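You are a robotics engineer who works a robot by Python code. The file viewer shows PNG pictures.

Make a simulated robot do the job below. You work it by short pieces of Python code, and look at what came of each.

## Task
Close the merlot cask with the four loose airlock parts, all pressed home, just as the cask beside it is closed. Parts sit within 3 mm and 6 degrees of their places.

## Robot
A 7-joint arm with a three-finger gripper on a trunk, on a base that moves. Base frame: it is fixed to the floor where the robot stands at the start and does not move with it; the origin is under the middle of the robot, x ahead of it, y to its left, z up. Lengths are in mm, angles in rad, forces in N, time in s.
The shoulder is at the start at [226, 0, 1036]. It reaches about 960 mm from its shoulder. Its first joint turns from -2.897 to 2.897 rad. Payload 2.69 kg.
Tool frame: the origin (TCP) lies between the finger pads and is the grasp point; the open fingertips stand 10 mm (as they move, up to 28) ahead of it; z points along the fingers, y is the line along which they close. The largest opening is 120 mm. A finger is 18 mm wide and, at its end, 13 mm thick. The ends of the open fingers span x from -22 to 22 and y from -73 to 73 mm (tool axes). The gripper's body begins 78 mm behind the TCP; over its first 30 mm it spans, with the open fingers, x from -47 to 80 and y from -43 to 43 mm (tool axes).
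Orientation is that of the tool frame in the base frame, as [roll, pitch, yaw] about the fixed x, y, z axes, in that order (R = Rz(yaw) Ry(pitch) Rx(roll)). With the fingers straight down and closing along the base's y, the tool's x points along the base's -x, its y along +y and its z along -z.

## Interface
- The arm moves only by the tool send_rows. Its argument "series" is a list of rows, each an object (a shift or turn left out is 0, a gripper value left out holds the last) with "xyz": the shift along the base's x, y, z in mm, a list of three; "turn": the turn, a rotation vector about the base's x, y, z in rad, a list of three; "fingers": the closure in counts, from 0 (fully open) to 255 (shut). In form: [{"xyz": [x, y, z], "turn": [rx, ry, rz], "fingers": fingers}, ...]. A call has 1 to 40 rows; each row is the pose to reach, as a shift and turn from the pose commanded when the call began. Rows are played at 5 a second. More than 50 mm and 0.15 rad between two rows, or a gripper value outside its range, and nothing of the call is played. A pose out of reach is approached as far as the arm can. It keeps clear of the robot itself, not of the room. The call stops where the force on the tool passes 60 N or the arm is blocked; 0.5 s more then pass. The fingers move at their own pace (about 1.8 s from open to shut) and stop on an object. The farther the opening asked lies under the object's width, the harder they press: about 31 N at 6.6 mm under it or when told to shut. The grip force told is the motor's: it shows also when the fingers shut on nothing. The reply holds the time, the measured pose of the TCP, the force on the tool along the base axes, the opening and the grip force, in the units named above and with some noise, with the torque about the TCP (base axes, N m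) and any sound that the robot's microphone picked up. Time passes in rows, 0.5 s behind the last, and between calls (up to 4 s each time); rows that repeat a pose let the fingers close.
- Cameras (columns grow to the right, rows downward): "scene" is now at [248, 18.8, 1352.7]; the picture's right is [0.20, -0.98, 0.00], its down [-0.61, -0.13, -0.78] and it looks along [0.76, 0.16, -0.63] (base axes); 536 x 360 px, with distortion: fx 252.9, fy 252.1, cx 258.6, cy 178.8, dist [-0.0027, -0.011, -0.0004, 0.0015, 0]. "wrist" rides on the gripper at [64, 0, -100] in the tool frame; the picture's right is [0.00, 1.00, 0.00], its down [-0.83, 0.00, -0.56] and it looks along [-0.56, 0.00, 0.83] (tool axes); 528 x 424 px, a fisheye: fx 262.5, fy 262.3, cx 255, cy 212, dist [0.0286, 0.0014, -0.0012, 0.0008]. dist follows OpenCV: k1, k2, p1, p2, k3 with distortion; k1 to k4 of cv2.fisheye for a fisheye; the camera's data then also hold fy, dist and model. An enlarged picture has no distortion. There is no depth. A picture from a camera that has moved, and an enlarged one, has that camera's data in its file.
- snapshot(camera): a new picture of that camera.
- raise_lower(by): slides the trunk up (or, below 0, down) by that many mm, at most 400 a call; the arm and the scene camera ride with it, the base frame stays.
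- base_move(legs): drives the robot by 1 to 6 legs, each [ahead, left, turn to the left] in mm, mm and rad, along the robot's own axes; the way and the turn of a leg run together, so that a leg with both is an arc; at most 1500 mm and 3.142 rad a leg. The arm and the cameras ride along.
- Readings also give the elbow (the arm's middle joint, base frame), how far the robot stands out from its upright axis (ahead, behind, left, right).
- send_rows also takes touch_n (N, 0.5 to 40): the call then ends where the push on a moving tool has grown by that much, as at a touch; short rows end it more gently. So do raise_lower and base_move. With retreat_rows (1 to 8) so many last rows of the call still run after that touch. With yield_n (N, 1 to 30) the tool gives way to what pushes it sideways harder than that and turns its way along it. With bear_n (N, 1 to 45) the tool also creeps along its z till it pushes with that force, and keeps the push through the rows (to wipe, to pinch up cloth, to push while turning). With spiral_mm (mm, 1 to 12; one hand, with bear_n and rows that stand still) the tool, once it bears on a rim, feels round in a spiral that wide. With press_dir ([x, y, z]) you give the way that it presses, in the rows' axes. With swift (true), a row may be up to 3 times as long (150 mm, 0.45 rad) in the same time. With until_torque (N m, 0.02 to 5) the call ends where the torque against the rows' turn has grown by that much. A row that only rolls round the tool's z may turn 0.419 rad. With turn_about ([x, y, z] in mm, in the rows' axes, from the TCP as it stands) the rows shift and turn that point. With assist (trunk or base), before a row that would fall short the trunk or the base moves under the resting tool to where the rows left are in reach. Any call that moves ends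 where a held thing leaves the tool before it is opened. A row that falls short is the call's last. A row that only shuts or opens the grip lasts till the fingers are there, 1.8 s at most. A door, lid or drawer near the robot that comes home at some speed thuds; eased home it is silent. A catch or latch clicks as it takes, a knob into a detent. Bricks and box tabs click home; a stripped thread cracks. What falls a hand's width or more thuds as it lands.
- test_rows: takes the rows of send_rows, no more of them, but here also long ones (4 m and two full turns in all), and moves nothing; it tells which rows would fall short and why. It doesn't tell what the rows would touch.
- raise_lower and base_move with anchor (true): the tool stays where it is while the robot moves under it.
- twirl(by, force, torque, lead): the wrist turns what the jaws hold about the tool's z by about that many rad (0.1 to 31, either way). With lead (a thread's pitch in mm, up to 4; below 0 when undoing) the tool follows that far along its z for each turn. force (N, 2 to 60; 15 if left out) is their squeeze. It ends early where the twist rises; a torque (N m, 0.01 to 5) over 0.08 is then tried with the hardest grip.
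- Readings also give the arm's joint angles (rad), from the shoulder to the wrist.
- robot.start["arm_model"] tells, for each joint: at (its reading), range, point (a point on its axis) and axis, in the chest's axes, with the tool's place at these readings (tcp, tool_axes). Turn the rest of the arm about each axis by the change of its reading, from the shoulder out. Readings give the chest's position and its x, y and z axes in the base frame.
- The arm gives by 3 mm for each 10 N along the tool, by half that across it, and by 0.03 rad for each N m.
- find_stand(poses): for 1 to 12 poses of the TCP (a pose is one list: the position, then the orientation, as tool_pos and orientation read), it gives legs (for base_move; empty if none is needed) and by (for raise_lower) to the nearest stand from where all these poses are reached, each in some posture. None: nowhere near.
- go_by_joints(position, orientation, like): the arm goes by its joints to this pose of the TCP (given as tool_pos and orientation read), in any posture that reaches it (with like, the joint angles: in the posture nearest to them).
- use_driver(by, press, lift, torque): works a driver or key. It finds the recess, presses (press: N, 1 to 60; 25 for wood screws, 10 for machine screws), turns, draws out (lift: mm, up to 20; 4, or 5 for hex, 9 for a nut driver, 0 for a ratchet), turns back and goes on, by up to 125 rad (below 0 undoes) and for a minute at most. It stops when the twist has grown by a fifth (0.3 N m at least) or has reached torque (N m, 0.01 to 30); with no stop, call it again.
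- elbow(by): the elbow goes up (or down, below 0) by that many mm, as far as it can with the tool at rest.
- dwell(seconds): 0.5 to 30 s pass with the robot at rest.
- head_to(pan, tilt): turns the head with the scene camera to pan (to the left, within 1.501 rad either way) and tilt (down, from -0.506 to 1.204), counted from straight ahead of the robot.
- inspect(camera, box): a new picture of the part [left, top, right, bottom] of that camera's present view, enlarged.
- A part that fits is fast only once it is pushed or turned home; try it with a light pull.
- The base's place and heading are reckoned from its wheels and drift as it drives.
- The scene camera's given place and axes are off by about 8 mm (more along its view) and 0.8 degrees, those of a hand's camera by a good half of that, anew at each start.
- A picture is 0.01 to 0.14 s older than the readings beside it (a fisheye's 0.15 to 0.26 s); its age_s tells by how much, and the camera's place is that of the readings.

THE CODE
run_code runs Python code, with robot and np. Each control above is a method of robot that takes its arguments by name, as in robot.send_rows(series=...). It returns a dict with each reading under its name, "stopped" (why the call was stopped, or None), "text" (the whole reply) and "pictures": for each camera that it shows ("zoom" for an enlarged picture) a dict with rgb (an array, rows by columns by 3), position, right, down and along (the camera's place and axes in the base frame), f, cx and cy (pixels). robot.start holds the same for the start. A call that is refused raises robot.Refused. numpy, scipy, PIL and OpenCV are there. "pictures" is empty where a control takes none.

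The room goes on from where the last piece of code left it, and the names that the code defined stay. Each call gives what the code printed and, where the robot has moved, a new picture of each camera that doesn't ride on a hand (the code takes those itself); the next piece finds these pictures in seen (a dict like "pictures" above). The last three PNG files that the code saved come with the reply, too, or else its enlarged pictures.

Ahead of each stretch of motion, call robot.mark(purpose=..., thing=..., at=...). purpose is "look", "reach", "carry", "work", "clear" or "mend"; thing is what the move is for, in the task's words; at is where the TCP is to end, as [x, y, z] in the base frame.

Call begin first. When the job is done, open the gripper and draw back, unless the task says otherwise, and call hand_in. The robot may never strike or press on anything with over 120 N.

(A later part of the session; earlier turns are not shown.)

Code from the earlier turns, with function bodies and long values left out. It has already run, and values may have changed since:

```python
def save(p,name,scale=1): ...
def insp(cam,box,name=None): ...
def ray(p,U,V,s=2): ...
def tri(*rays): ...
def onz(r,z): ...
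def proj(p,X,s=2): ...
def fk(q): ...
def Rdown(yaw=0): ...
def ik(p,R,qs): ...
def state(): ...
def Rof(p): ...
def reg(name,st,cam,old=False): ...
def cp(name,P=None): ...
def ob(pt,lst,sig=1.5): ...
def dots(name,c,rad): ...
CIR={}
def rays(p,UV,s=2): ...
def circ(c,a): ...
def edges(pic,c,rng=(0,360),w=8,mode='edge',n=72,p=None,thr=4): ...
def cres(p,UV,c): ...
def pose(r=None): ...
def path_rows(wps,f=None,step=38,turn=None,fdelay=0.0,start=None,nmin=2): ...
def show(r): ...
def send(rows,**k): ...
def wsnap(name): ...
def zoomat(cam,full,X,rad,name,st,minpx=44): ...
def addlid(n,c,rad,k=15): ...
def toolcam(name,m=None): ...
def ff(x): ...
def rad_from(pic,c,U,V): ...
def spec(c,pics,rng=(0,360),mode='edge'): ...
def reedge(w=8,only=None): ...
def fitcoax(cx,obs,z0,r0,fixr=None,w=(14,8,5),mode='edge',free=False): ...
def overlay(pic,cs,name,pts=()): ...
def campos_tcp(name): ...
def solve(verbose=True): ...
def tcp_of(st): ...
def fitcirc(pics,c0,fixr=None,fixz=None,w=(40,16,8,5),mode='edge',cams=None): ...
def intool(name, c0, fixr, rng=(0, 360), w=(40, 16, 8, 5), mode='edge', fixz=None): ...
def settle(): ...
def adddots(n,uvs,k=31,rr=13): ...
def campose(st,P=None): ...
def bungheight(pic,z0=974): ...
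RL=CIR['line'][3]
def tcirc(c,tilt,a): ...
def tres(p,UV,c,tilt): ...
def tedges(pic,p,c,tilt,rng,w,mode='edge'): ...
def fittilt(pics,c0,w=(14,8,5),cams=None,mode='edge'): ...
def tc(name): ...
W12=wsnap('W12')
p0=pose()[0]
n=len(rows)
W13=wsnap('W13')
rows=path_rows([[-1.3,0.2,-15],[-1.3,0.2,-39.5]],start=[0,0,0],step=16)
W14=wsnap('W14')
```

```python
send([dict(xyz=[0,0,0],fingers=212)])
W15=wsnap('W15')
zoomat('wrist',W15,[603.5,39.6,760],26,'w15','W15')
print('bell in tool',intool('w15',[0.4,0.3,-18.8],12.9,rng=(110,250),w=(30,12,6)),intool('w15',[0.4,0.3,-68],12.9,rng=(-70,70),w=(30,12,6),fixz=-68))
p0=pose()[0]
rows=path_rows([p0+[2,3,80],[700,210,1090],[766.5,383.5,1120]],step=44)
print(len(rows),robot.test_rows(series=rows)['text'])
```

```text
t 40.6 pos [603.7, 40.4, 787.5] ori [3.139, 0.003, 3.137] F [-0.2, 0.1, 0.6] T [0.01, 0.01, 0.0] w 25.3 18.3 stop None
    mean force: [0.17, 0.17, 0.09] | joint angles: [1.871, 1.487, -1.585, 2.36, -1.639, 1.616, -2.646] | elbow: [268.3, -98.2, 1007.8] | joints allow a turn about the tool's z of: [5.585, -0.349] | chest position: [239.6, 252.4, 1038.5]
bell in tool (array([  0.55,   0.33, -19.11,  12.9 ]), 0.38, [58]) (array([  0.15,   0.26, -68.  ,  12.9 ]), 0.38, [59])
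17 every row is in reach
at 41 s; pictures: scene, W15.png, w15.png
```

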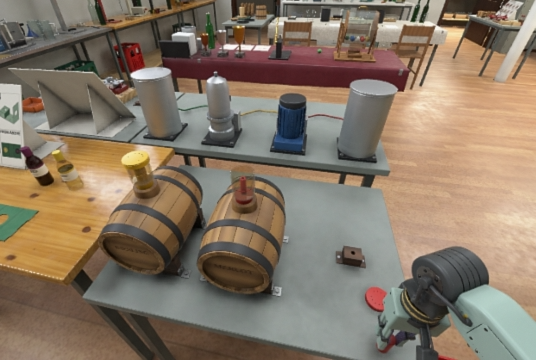

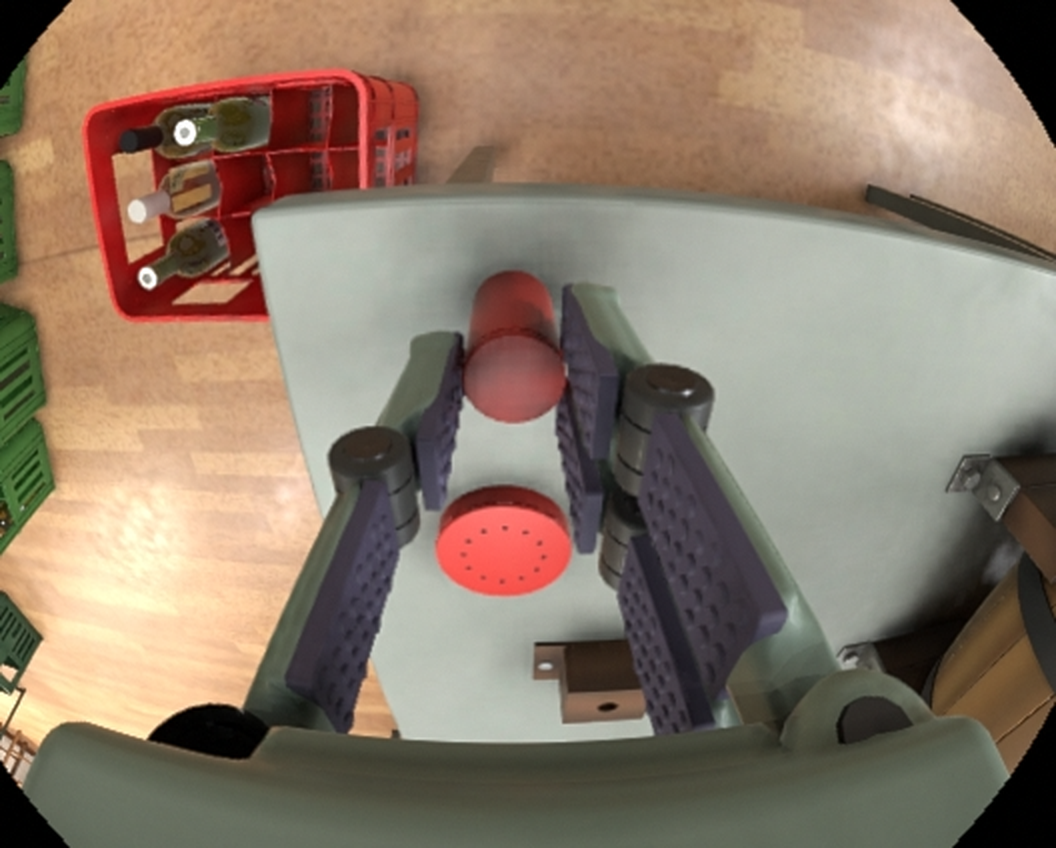

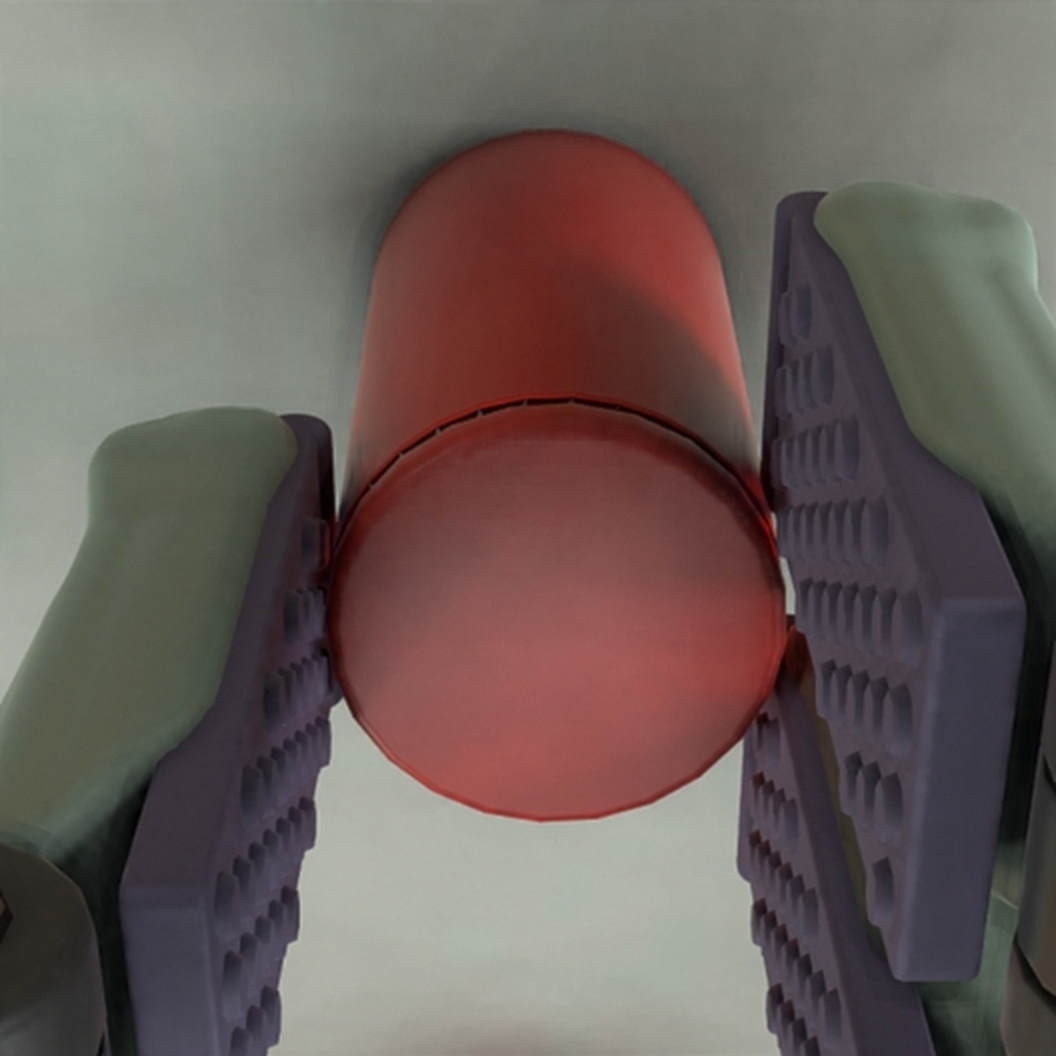

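```python
robot.mark(purpose='carry',thing='bell over the tube in the airlock body',at=[766,383.5,1062])
send(rows); settle()
W16=wsnap('W16'); print(campos_tcp('W16')[0])
zoomat('wrist',W16,[766,383.5,1050],44,'w16','W16')
print('bell in tool',intool('w16',[0.4,0.3,-18.8],12.9,rng=(110,250),w=(16,8,5)),intool('w16',[0.2,0.3,-68],12.9,rng=(-70,70),w=(16,8,5),fixz=-68))
print('line in tool',intool('w16',np.array([765.95,383.56,1000.6])-campos_tcp('W16')[0],RL,rng=(-130,130),w=(40,24,12,8),mode='red'))
insp('scene',[190,115,300,215],'s16'); reg('s16','S16','scene')
```

```text
t 44.5 pos [765.8, 382.3, 1118.0] ori [3.139, 0.003, 3.137] F [0.0, 0.3, -1.1] T [0.02, 0.01, -0.01] w 25.3 17.5 stop None
    joint angles: [0.695, 2.112, -1.201, 1.625, -0.986, 1.852, -2.011] | elbow: [595.0, 87.3, 1234.1] | joints allow a turn about the tool's z of: [5.061, -1.047] | chest position: [240.7, 252.3, 1036.1]
t 45.0 pos [765.7, 382.1, 1117.9] ori [3.139, 0.003, 3.137] F [0.6, 0.2, 0.4] T [0.0, -0.03, -0.01] w 25.3 17.5 stop None
    mean force: [-0.07, 0.26, 0.17] | joint angles: [0.695, 2.112, -1.199, 1.627, -0.986, 1.852, -2.011] | elbow: [594.8, 89.1, 1232.4] | chest position: [240.7, 252.3, 1036.1]
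[ 766.54  382.31 1117.69]
bell in tool (array([  0.28,   0.31, -18.73,  12.9 ]), 0.21, [52]) (array([  0.13,   0.19, -68.  ,  12.9 ]), 0.31, [59])
line in tool (array([   0.27,    0.87, -117.52,   26.15]), 0.33, [53])
at 45 s; pictures: scene, W16.png, w16.png, s16.png
```

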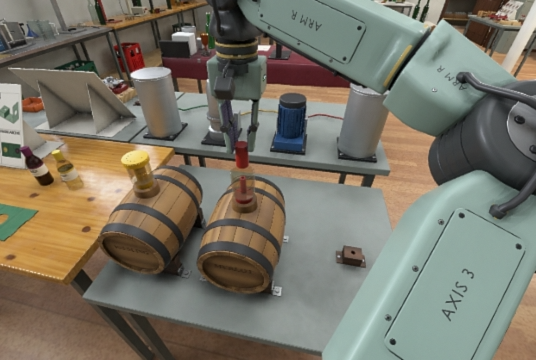

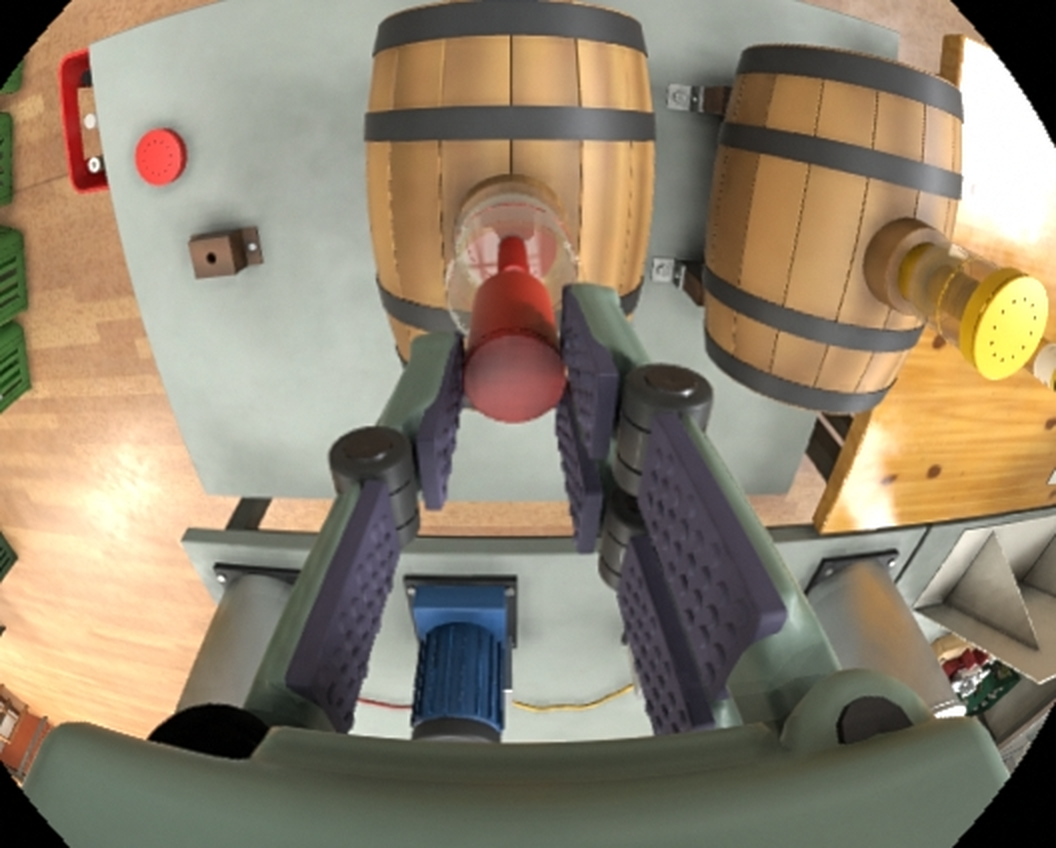

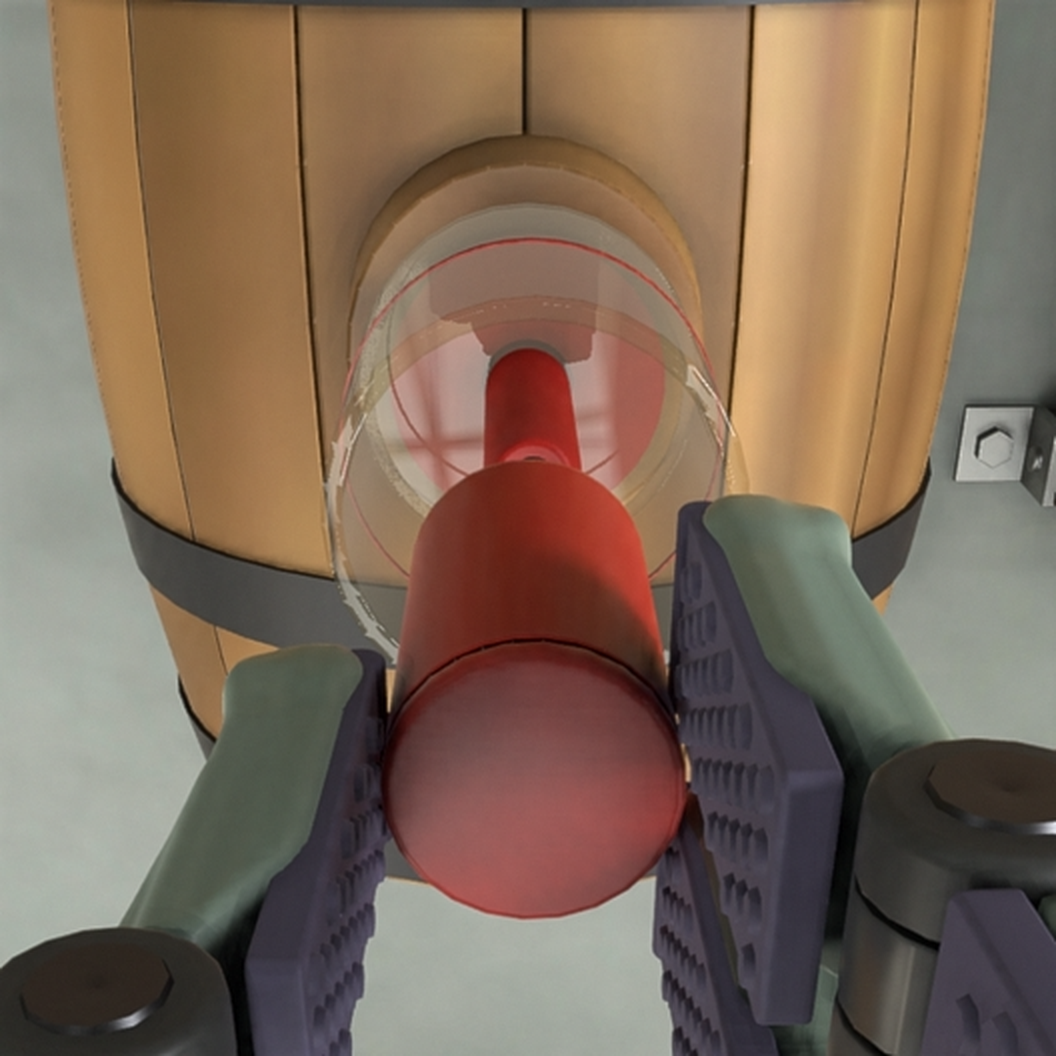

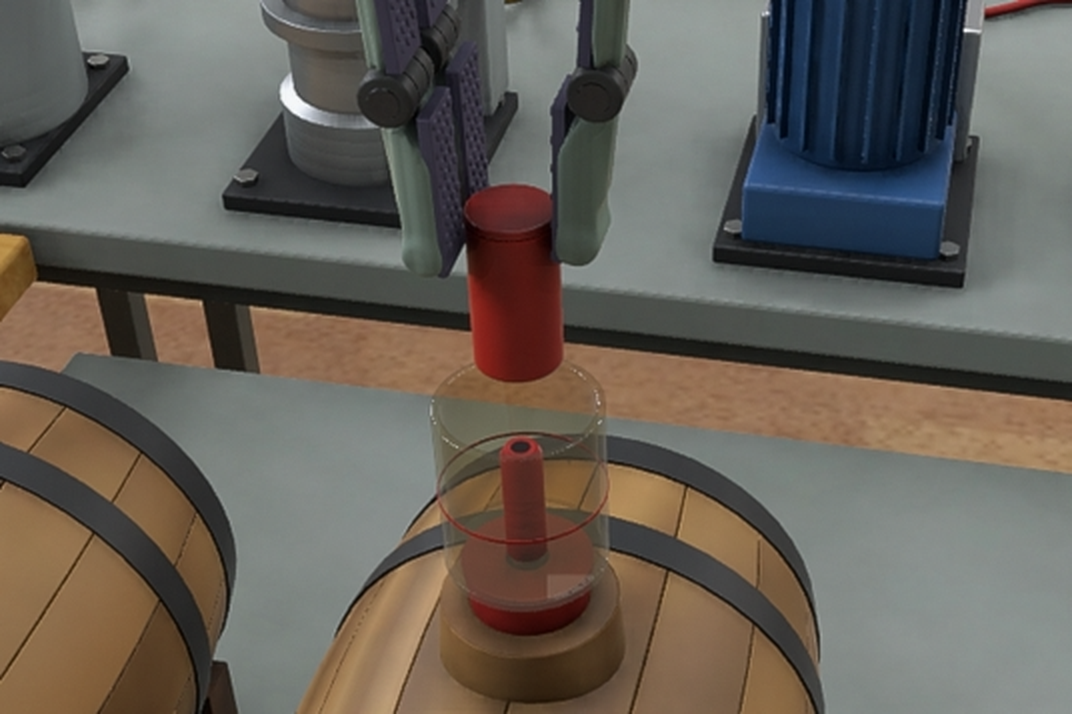

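```python
rows=[dict(xyz=[0.1,0.6,-d]) for d in list(range(5,52,5))+[53.5,56]]
r=send(rows,touch_n=3); settle()
W17=wsnap('W17'); print(campos_tcp('W17')[0])
zoomat('wrist',W17,[766,383.5,1020],38,'w17','W17')
print('bell in tool',intool('w17',[0.4,0.3,-18.8],12.9,rng=(110,250),w=(16,8,5)))
print('line in tool',intool('w17',np.array([765.95,383.56,1000.6])-campos_tcp('W17')[0],RL,rng=(-100,100),w=(50,24,12,8),mode='red'))
insp('scene',[200,145,290,210],'s17'); reg('s17','S17','scene')
```

```text
t 47.8 pos [765.9, 382.6, 1063.4] ori [3.14, 0.003, 3.137] F [0.4, 0.2, 0.0] T [-0.02, -0.01, 0.0] w 25.3 18.3 stop None
    joint angles: [0.716, 2.04, -1.248, 1.745, -1.044, 1.768, -1.97] | elbow: [599.4, 73.2, 1208.5] | joints allow a turn about the tool's z of: [5.061, -1.047] | chest position: [240.7, 252.4, 1036.1]
t 48.3 pos [765.9, 382.6, 1063.6] ori [3.139, 0.003, 3.137] F [0.5, 0.1, 0.8] T [-0.03, 0.02, 0.0] w 25.3 17.7 stop None
    mean force: [-0.05, 0.02, -0.06] | joint angles: [0.716, 2.04, -1.248, 1.745, -1.044, 1.768, -1.97] | elbow: [599.4, 73.2, 1208.5] | chest position: [240.7, 252.4, 1036.1]
[ 766.9   382.12 1062.73]
bell in tool (array([  0.6 ,   0.3 , -19.28,  12.9 ]), 0.27, [57])
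line in tool (array([  0.04,   0.49, -62.24,  26.15]), 0.2, [45])
at 48 s; pictures: scene, W17.png, w17.png, s17.png
```

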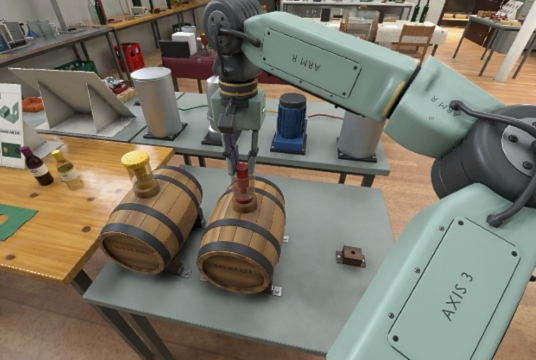

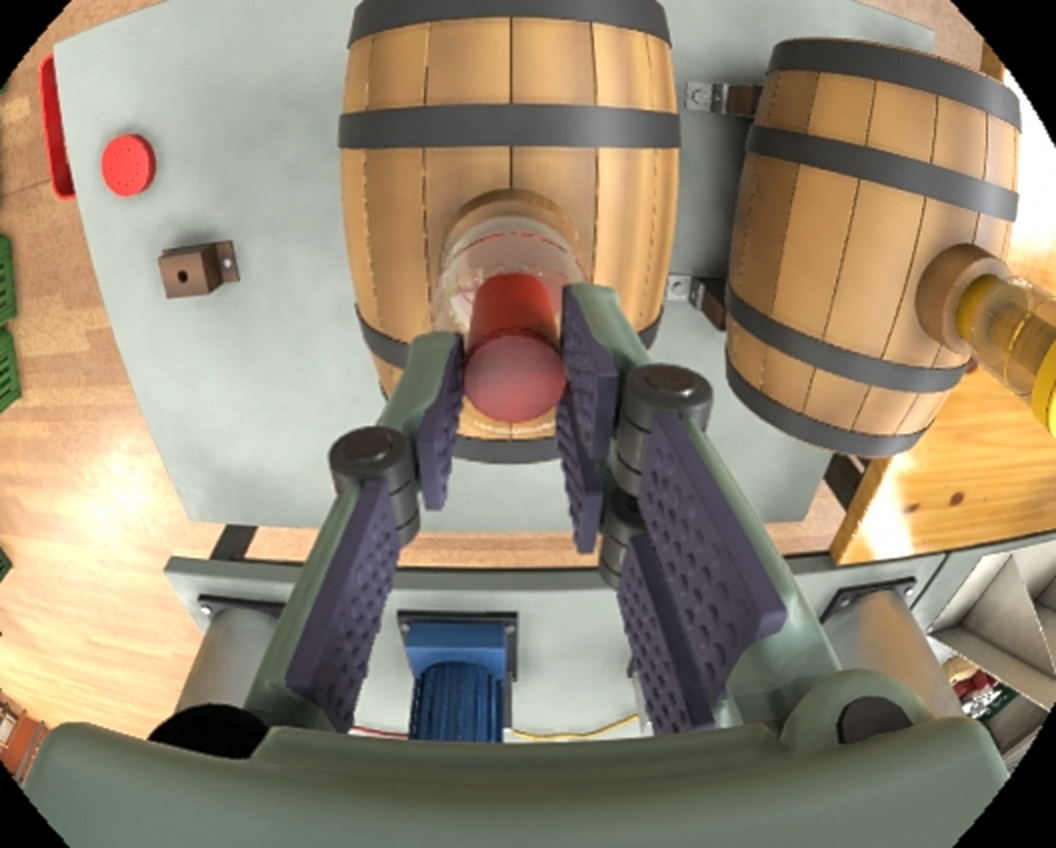

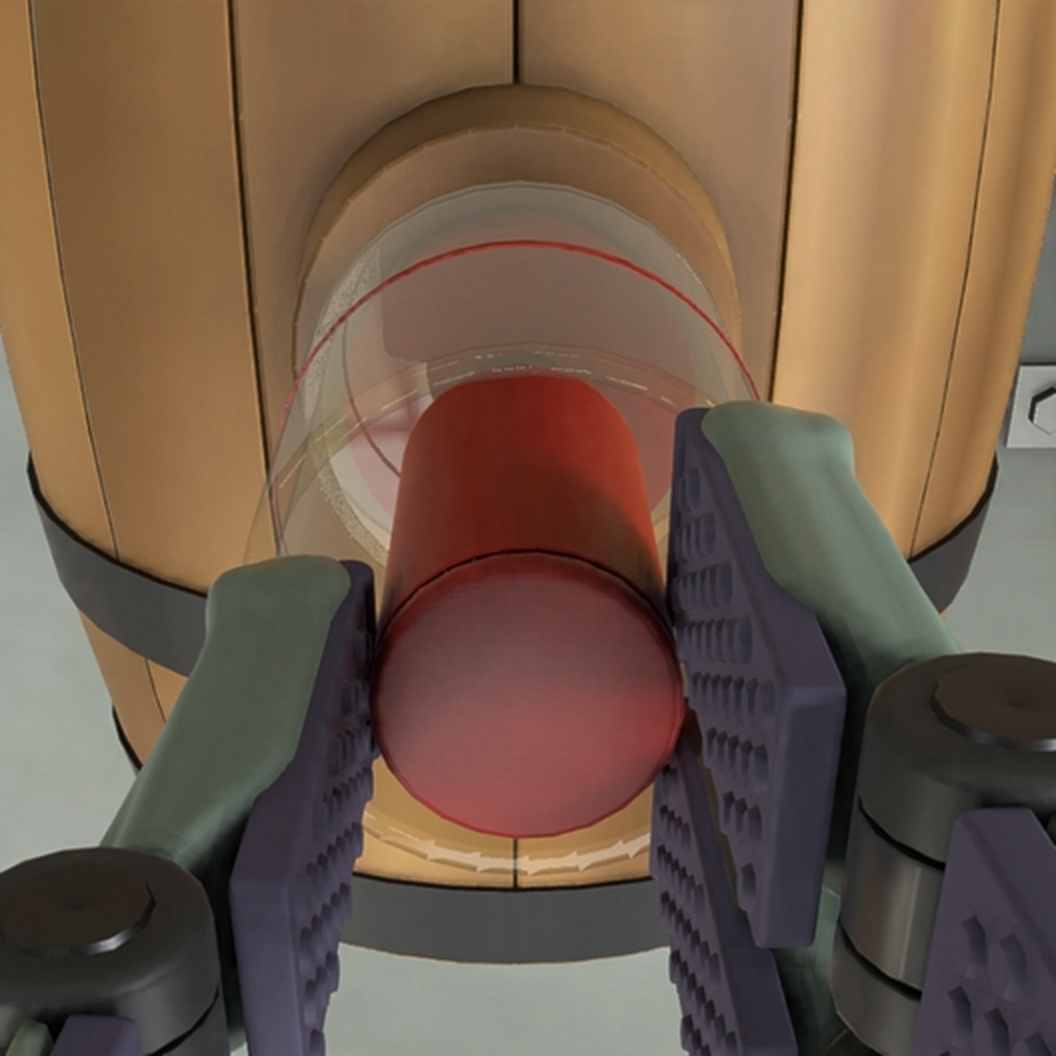

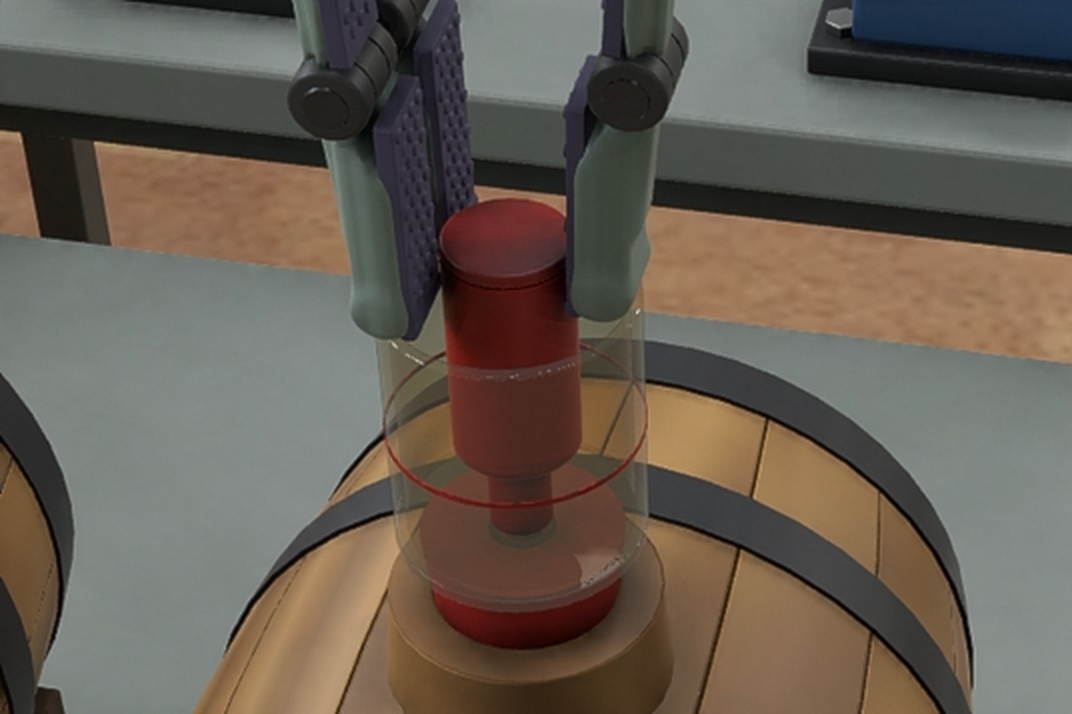

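```python
robot.mark(purpose='clear',thing='bell',at=[766,383,1062])
send([dict(xyz=[-0.2,0,-1.3]),dict(xyz=[-0.2,0,-1.3],fingers=185)]); settle()
W18=wsnap('W18'); print(campos_tcp('W18')[0])
zoomat('wrist',W18,[766,383.5,1015],36,'w18','W18')
print('bell in tool',intool('w18',[0,0.4,-37.8],12.9,rng=(90,270),w=(60,30,16,8,5)))
print('line in tool',intool('w18',[0,0.5,-61],RL,rng=(-100,100),w=(24,12,8),mode='red'))
insp('scene',[200,150,290,215],'s18'); reg('s18','S18','scene')
```

```text
t 49.1 pos [767.3, 382.5, 1061.9] ori [3.139, 0.003, 3.137] F [-0.2, -0.4, -0.5] T [0.04, -0.04, 0.01] w 33.1 0.1 stop None
    joint angles: [0.717, 2.039, -1.248, 1.751, -1.045, 1.766, -1.969] | elbow: [602.3, 72.0, 1206.0] | joints allow a turn about the tool's z of: [5.061, -1.047] | chest position: [240.7, 252.3, 1036.1]
t 49.6 pos [767.3, 382.5, 1061.8] ori [3.139, 0.003, 3.137] F [0.3, -0.2, 0.0] T [0.01, 0.0, -0.02] w 33.1 0.0 stop None
    mean force: [-0.11, 0.08, -0.07] | joint angles: [0.717, 2.039, -1.248, 1.751, -1.045, 1.766, -1.969] | elbow: [602.3, 72.0, 1206.0] | chest position: [240.7, 252.4, 1036.1]
[ 765.13  381.91 1061.38]
bell in tool (array([-21.97,  -0.39,   2.44,  12.9 ]), 2.24, [43])
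line in tool (array([  0.55,   0.49, -60.77,  26.15]), 0.18, [45])
at 50 s; pictures: scene, W18.png, w18.png, s18.png
```

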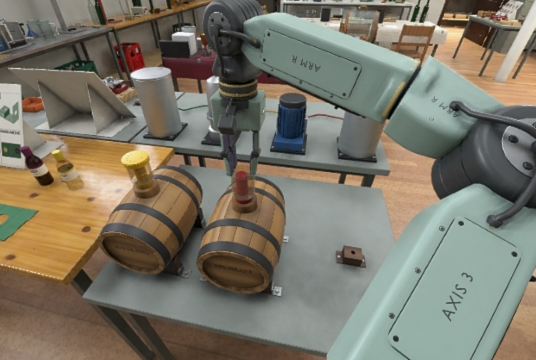

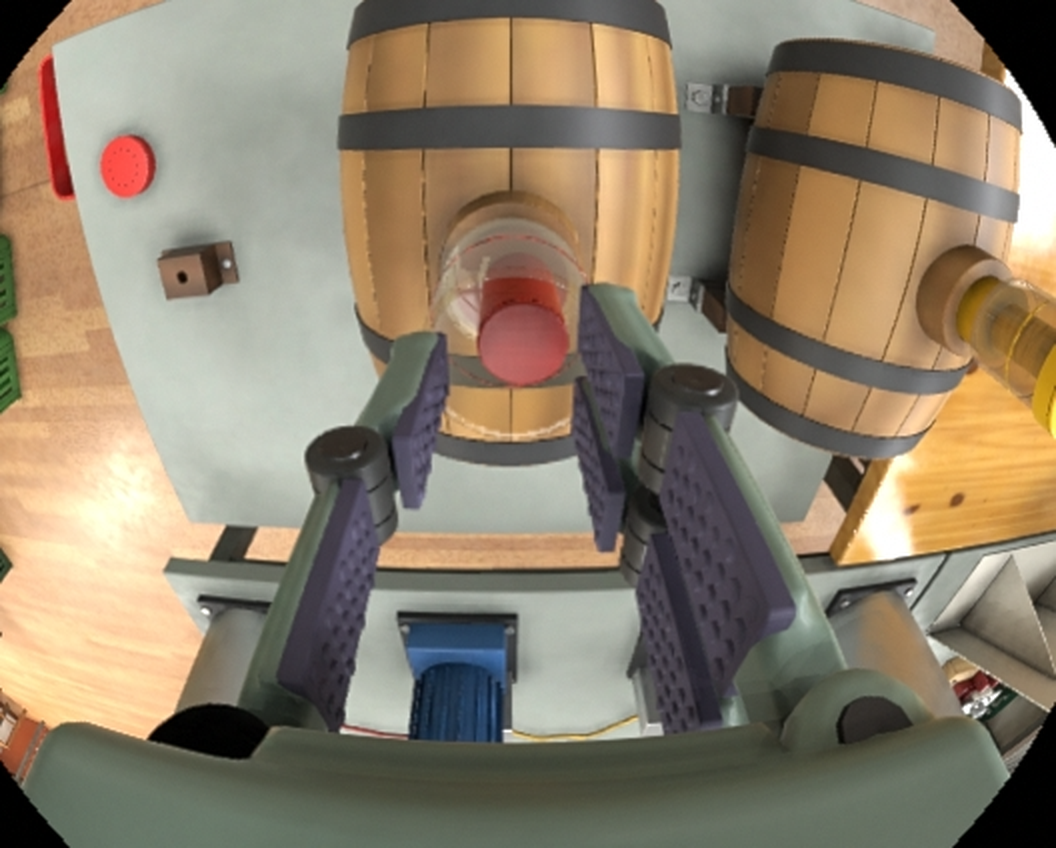

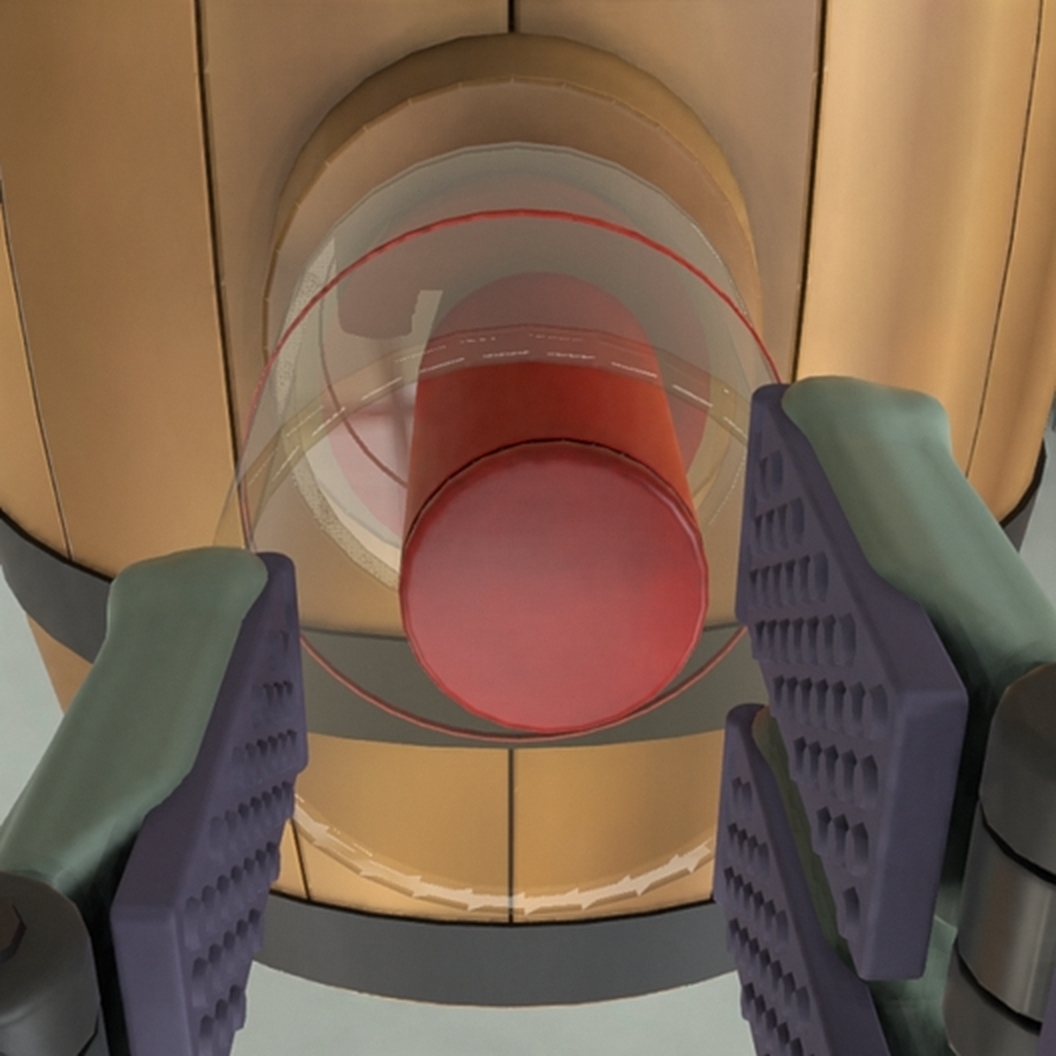

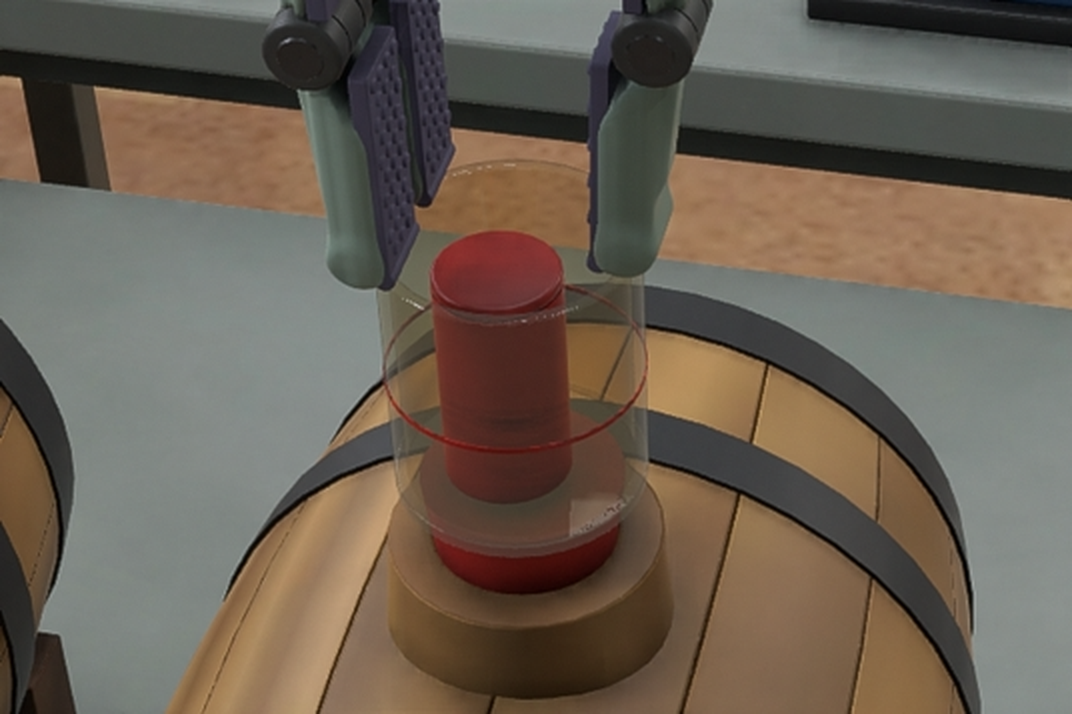

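```python
c0=onz(ray(tc('w18'),554,590),-37.8); print(c0)
print('bell top',intool('w18',c0,12.9,rng=(80,280),w=(16,8,5)))
print('bell top fixz',intool('w18',c0,12.9,rng=(80,280),w=(16,8,5),fixz=-37.8))
c1=np.r_[c0[:2],-86.9]
print('bell bottom',intool('w18',c1,12.9,rng=(-75,75),w=(24,12,6),fixz=-86.9))
print('line',intool('w18',[0,0.5,-61],RL,rng=(0,360),w=(16,12,8),mode='red'), fittilt([('w18',(0,360))],[.55,.49,-60.8,RL],cams={'w18':tc('w18')},mode='red',w=(12,8)))
print('body bottom',intool('w18',[0.3,0.3,-89.8],25.9,rng=(-60,60),w=(12,8,5),fixz=-89.8))
print('collar',intool('w18',[0,0,-106],28.81,rng=(-70,70),w=(16,8,5),fixz=-106.1))
print('scene line',fitcirc([('s18',(0,360))],[765.9,383.5,1000.6,RL],fixr=RL,fixz=1000.6,mode='red',w=(16,8)))
print('scene bell top',fitcirc([('s18',(80,280))],[765,386.5,1023.6,12.9],fixr=12.9,fixz=1023.6,w=(16,8,5)))
print('scene bell bottom',fitcirc([('s18',(-70,70))],[765,386.5,974.5,12.9],fixr=12.9,fixz=974.5,w=(16,8,5)))
```

```text
[ -0.98   3.1  -37.8 ]
bell top (array([  0.64,   3.16, -39.24,  12.9 ]), 1.42, [57])
bell top fixz (array([ -0.21,   3.13, -37.8 ,  12.9 ]), 1.52, [57])
bell bottom (array([ -0.75,   2.58, -86.9 ,  12.9 ]), 0.23, [58])
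line (array([  0.81,   0.43, -62.02,  26.15]), 0.47, [41]) (array([  0.62,   0.45, -61.46]), array([-0.72,  0.89]), 0.3)
body bottom (array([  0.38,   0.14, -89.8 ,  25.9 ]), 0.41, [52])
collar (array([   0.45,    0.26, -106.1 ,   28.81]), 0.7, [58])
scene line (array([ 765.93,  383.58, 1000.6 ,   26.15]), 0.41, [45])
scene bell top (array([ 765.61,  386.15, 1023.6 ,   12.9 ]), 0.31, [60])
scene bell bottom (array([765.11, 386.02, 974.5 ,  12.9 ]), 0.1, [60])
at 50 s; pictures: none, as the robot has not moved
```

```python
robot.mark(purpose='mend',thing='centre the bell in the body',at=[766,416,1052])
send([dict(xyz=[0,3,3]),dict(xyz=[-0.3,15,4.5]),dict(xyz=[-0.6,28,4]),dict(xyz=[-0.7,33.5,2.5])])
r=send([dict(xyz=[0,0,-d]) for d in (3,6,8,10,11.5,13,14.5,16)],touch_n=1.5)
W19=wsnap('W19'); print(campos_tcp('W19')[0])
zoomat('wrist',W19,[766,383.5,1015],36,'w19','W19')
print('line in tool',intool('w19',np.array([765.9,383.3,1000.6])-campos_tcp('W19')[0],RL,rng=(-100,100),w=(40,24,12,8),mode='red'))
insp('scene',[200,150,290,215],'s19'); reg('s19','S19','scene')
```

```text
t 50.8 pos [765.8, 417.7, 1064.9] ori [3.14, 0.003, 3.137] F [0.9, -1.0, 0.1] T [0.0, -0.03, 0.02] w 33.1 0.0 stop None
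    joint angles: [0.611, 2.018, -1.244, 1.709, -1.073, 1.798, -1.902] | elbow: [622.2, 99.5, 1204.7] | joints allow a turn about the tool's z of: [4.887, -1.047] | chest position: [240.8, 252.3, 1036.0]
t 52.6 pos [765.2, 415.6, 1054.2] ori [3.14, 0.003, 3.137] F [1.1, -0.3, 0.5] T [-0.01, 0.0, -0.02] w 33.1 0.0 stop stopped in row 7: the force on the tool changed by as much as was asked; the commanded pose now lies on the row's line, as far along as the tool got
    joint angles: [0.616, 2.002, -1.255, 1.733, -1.086, 1.78, -1.895] | elbow: [624.8, 97.3, 1198.0] | joints allow a turn about the tool's z of: [4.887, -1.222] | chest position: [240.7, 252.3, 1036.0] | stopped in row 7: the force on the tool changed by as much as was asked; the commanded pose now lies on the row's line, as far along as the tool got
[ 765.59  418.06 1053.22]
line in tool (array([  1.74, -33.12, -52.99,  26.15]), 0.45, [55])
at 53 s; pictures: scene, W19.png, w19.png, s19.png
```

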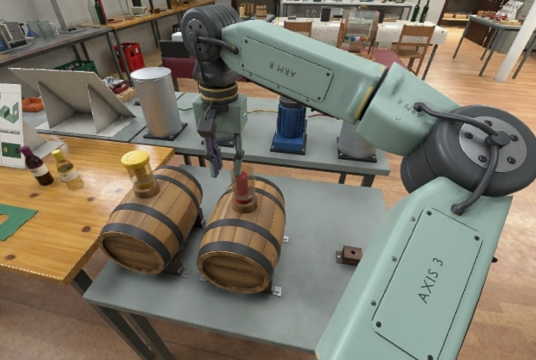

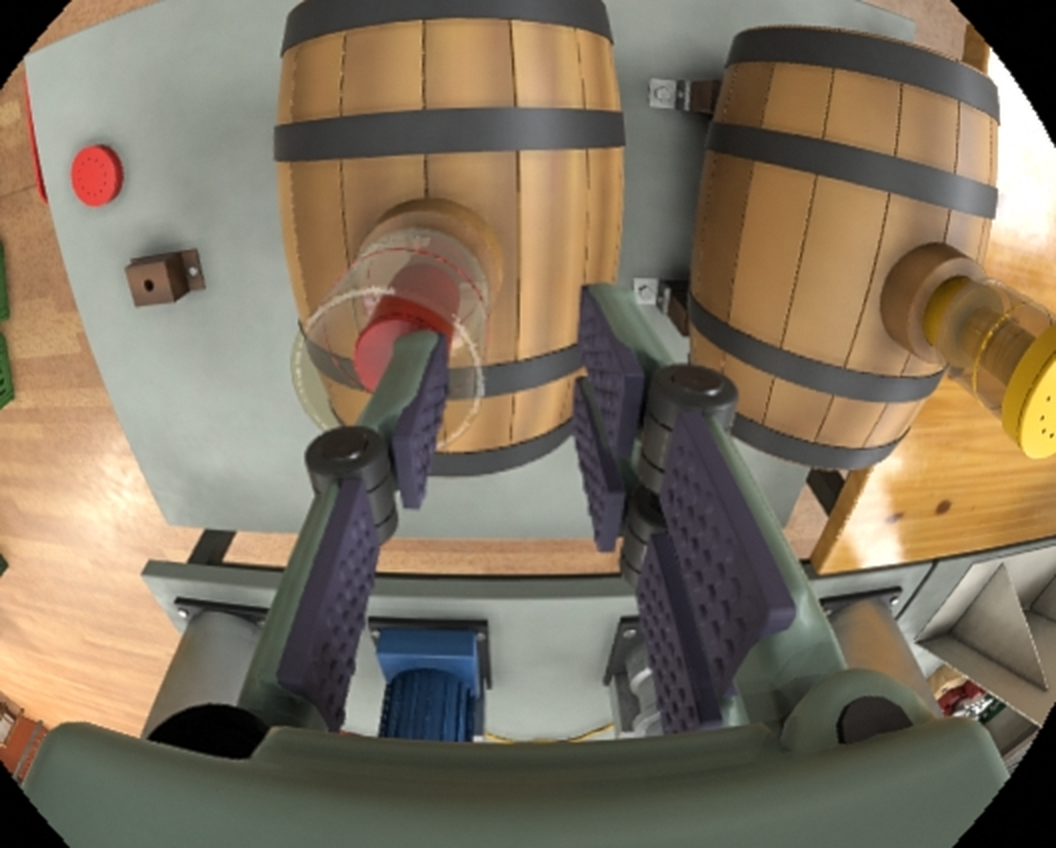

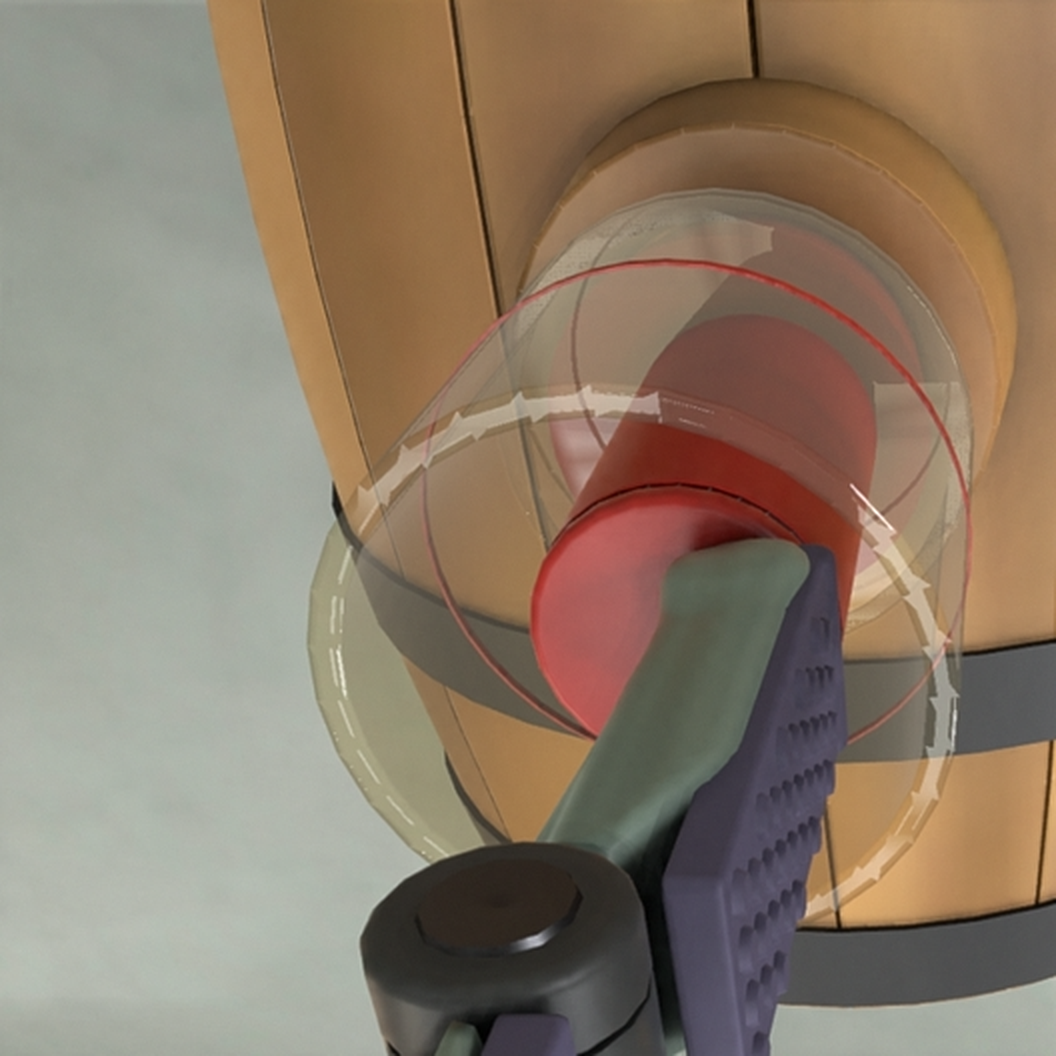

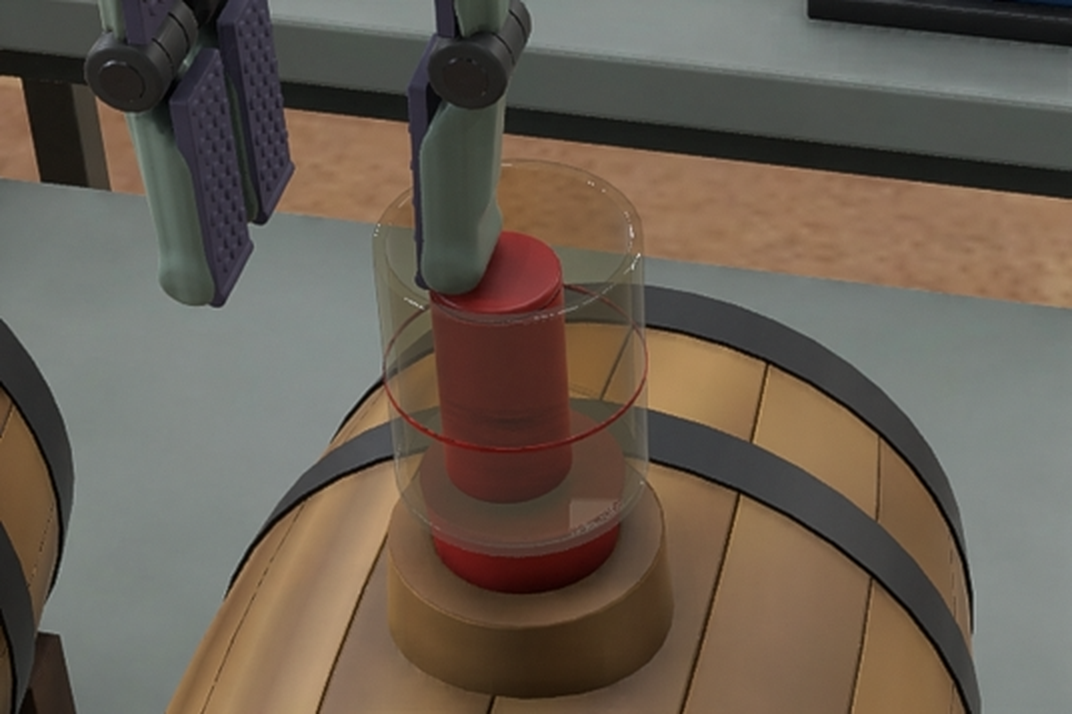

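```python
rows=[dict(xyz=[0,0,-1.5]),dict(xyz=[0,0,-2.6]),dict(xyz=[0,0,-2.6])]+[dict(xyz=[0.9*u,-2.6*u,-2.6]) for u in (0.2,0.45,0.7,0.9,1)]
send(rows); settle()
W20=wsnap('W20'); print(campos_tcp('W20')[0])
zoomat('wrist',W20,[766,383.5,1015],36,'w20','W20')
L=intool('w20',[1,-30.5,-52],RL,rng=(-100,100),w=(40,24,12,8),mode='red'); print('line in tool',L)
print('bell bottom',intool('w20',L[0][:3]+[-0.5,1,-26.1],12.9,rng=(-75,75),w=(40,24,12,6),fixz=L[0][2]-26.1))
insp('scene',[200,150,290,215],'s20'); reg('s20','S20','scene')
def scenebell(n,top=(180,280)):
    print('scene line',fitcirc([(n,(0,360))],[765.9,383.5,1000.6,RL],fixr=RL,fixz=1000.6,mode='red',w=(16,8)))
    print('scene bell top',fitcirc([(n,top)],[765.8,384.8,1023.6,12.9],fixr=12.9,fixz=1023.6,w=(24,12,5)))
    print('scene bell bottom',fitcirc([(n,(-70,70))],[765.5,384.8,974.5,12.9],fixr=12.9,fixz=974.5,w=(24,12,5)))
scenebell('s20',(60,170))
```

```text
t 54.3 pos [765.8, 414.5, 1052.8] ori [-3.141, 0.003, 3.139] F [-1.4, -0.3, 5.4] T [-0.13, 0.05, -0.02] w 33.6 0.1 stop None
    joint angles: [0.62, 1.998, -1.257, 1.733, -1.089, 1.782, -1.899] | elbow: [622.0, 94.0, 1196.6] | joints allow a turn about the tool's z of: [4.887, -1.047] | chest position: [240.3, 252.3, 1036.1]
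t 54.8 pos [765.8, 414.4, 1052.9] ori [-3.141, 0.003, 3.139] F [-0.8, -0.1, 6.2] T [-0.11, 0.03, -0.04] w 33.6 0.0 stop None
    mean force: [-1.33, 0.39, 5.89] | joint angles: [0.62, 1.998, -1.257, 1.733, -1.089, 1.782, -1.899] | elbow: [622.0, 94.0, 1196.6] | chest position: [240.3, 252.3, 1036.1]
[ 765.68  413.49 1051.75]
line in tool (array([  1.22, -30.67, -51.99,  26.15]), 0.41, [53])
bell bottom (array([ -0.04, -28.53, -78.09,  12.9 ]), 0.32, [59])
scene line (array([ 765.78,  383.52, 1000.6 ,   26.15]), 0.42, [44])
scene bell top (array([ 765.42,  386.35, 1023.6 ,   12.9 ]), 0.16, [59])
scene bell bottom (array([764.87, 385.9 , 974.5 ,  12.9 ]), 0.1, [60])
at 55 s; pictures: scene, W20.png, w20.png, s20.png
```

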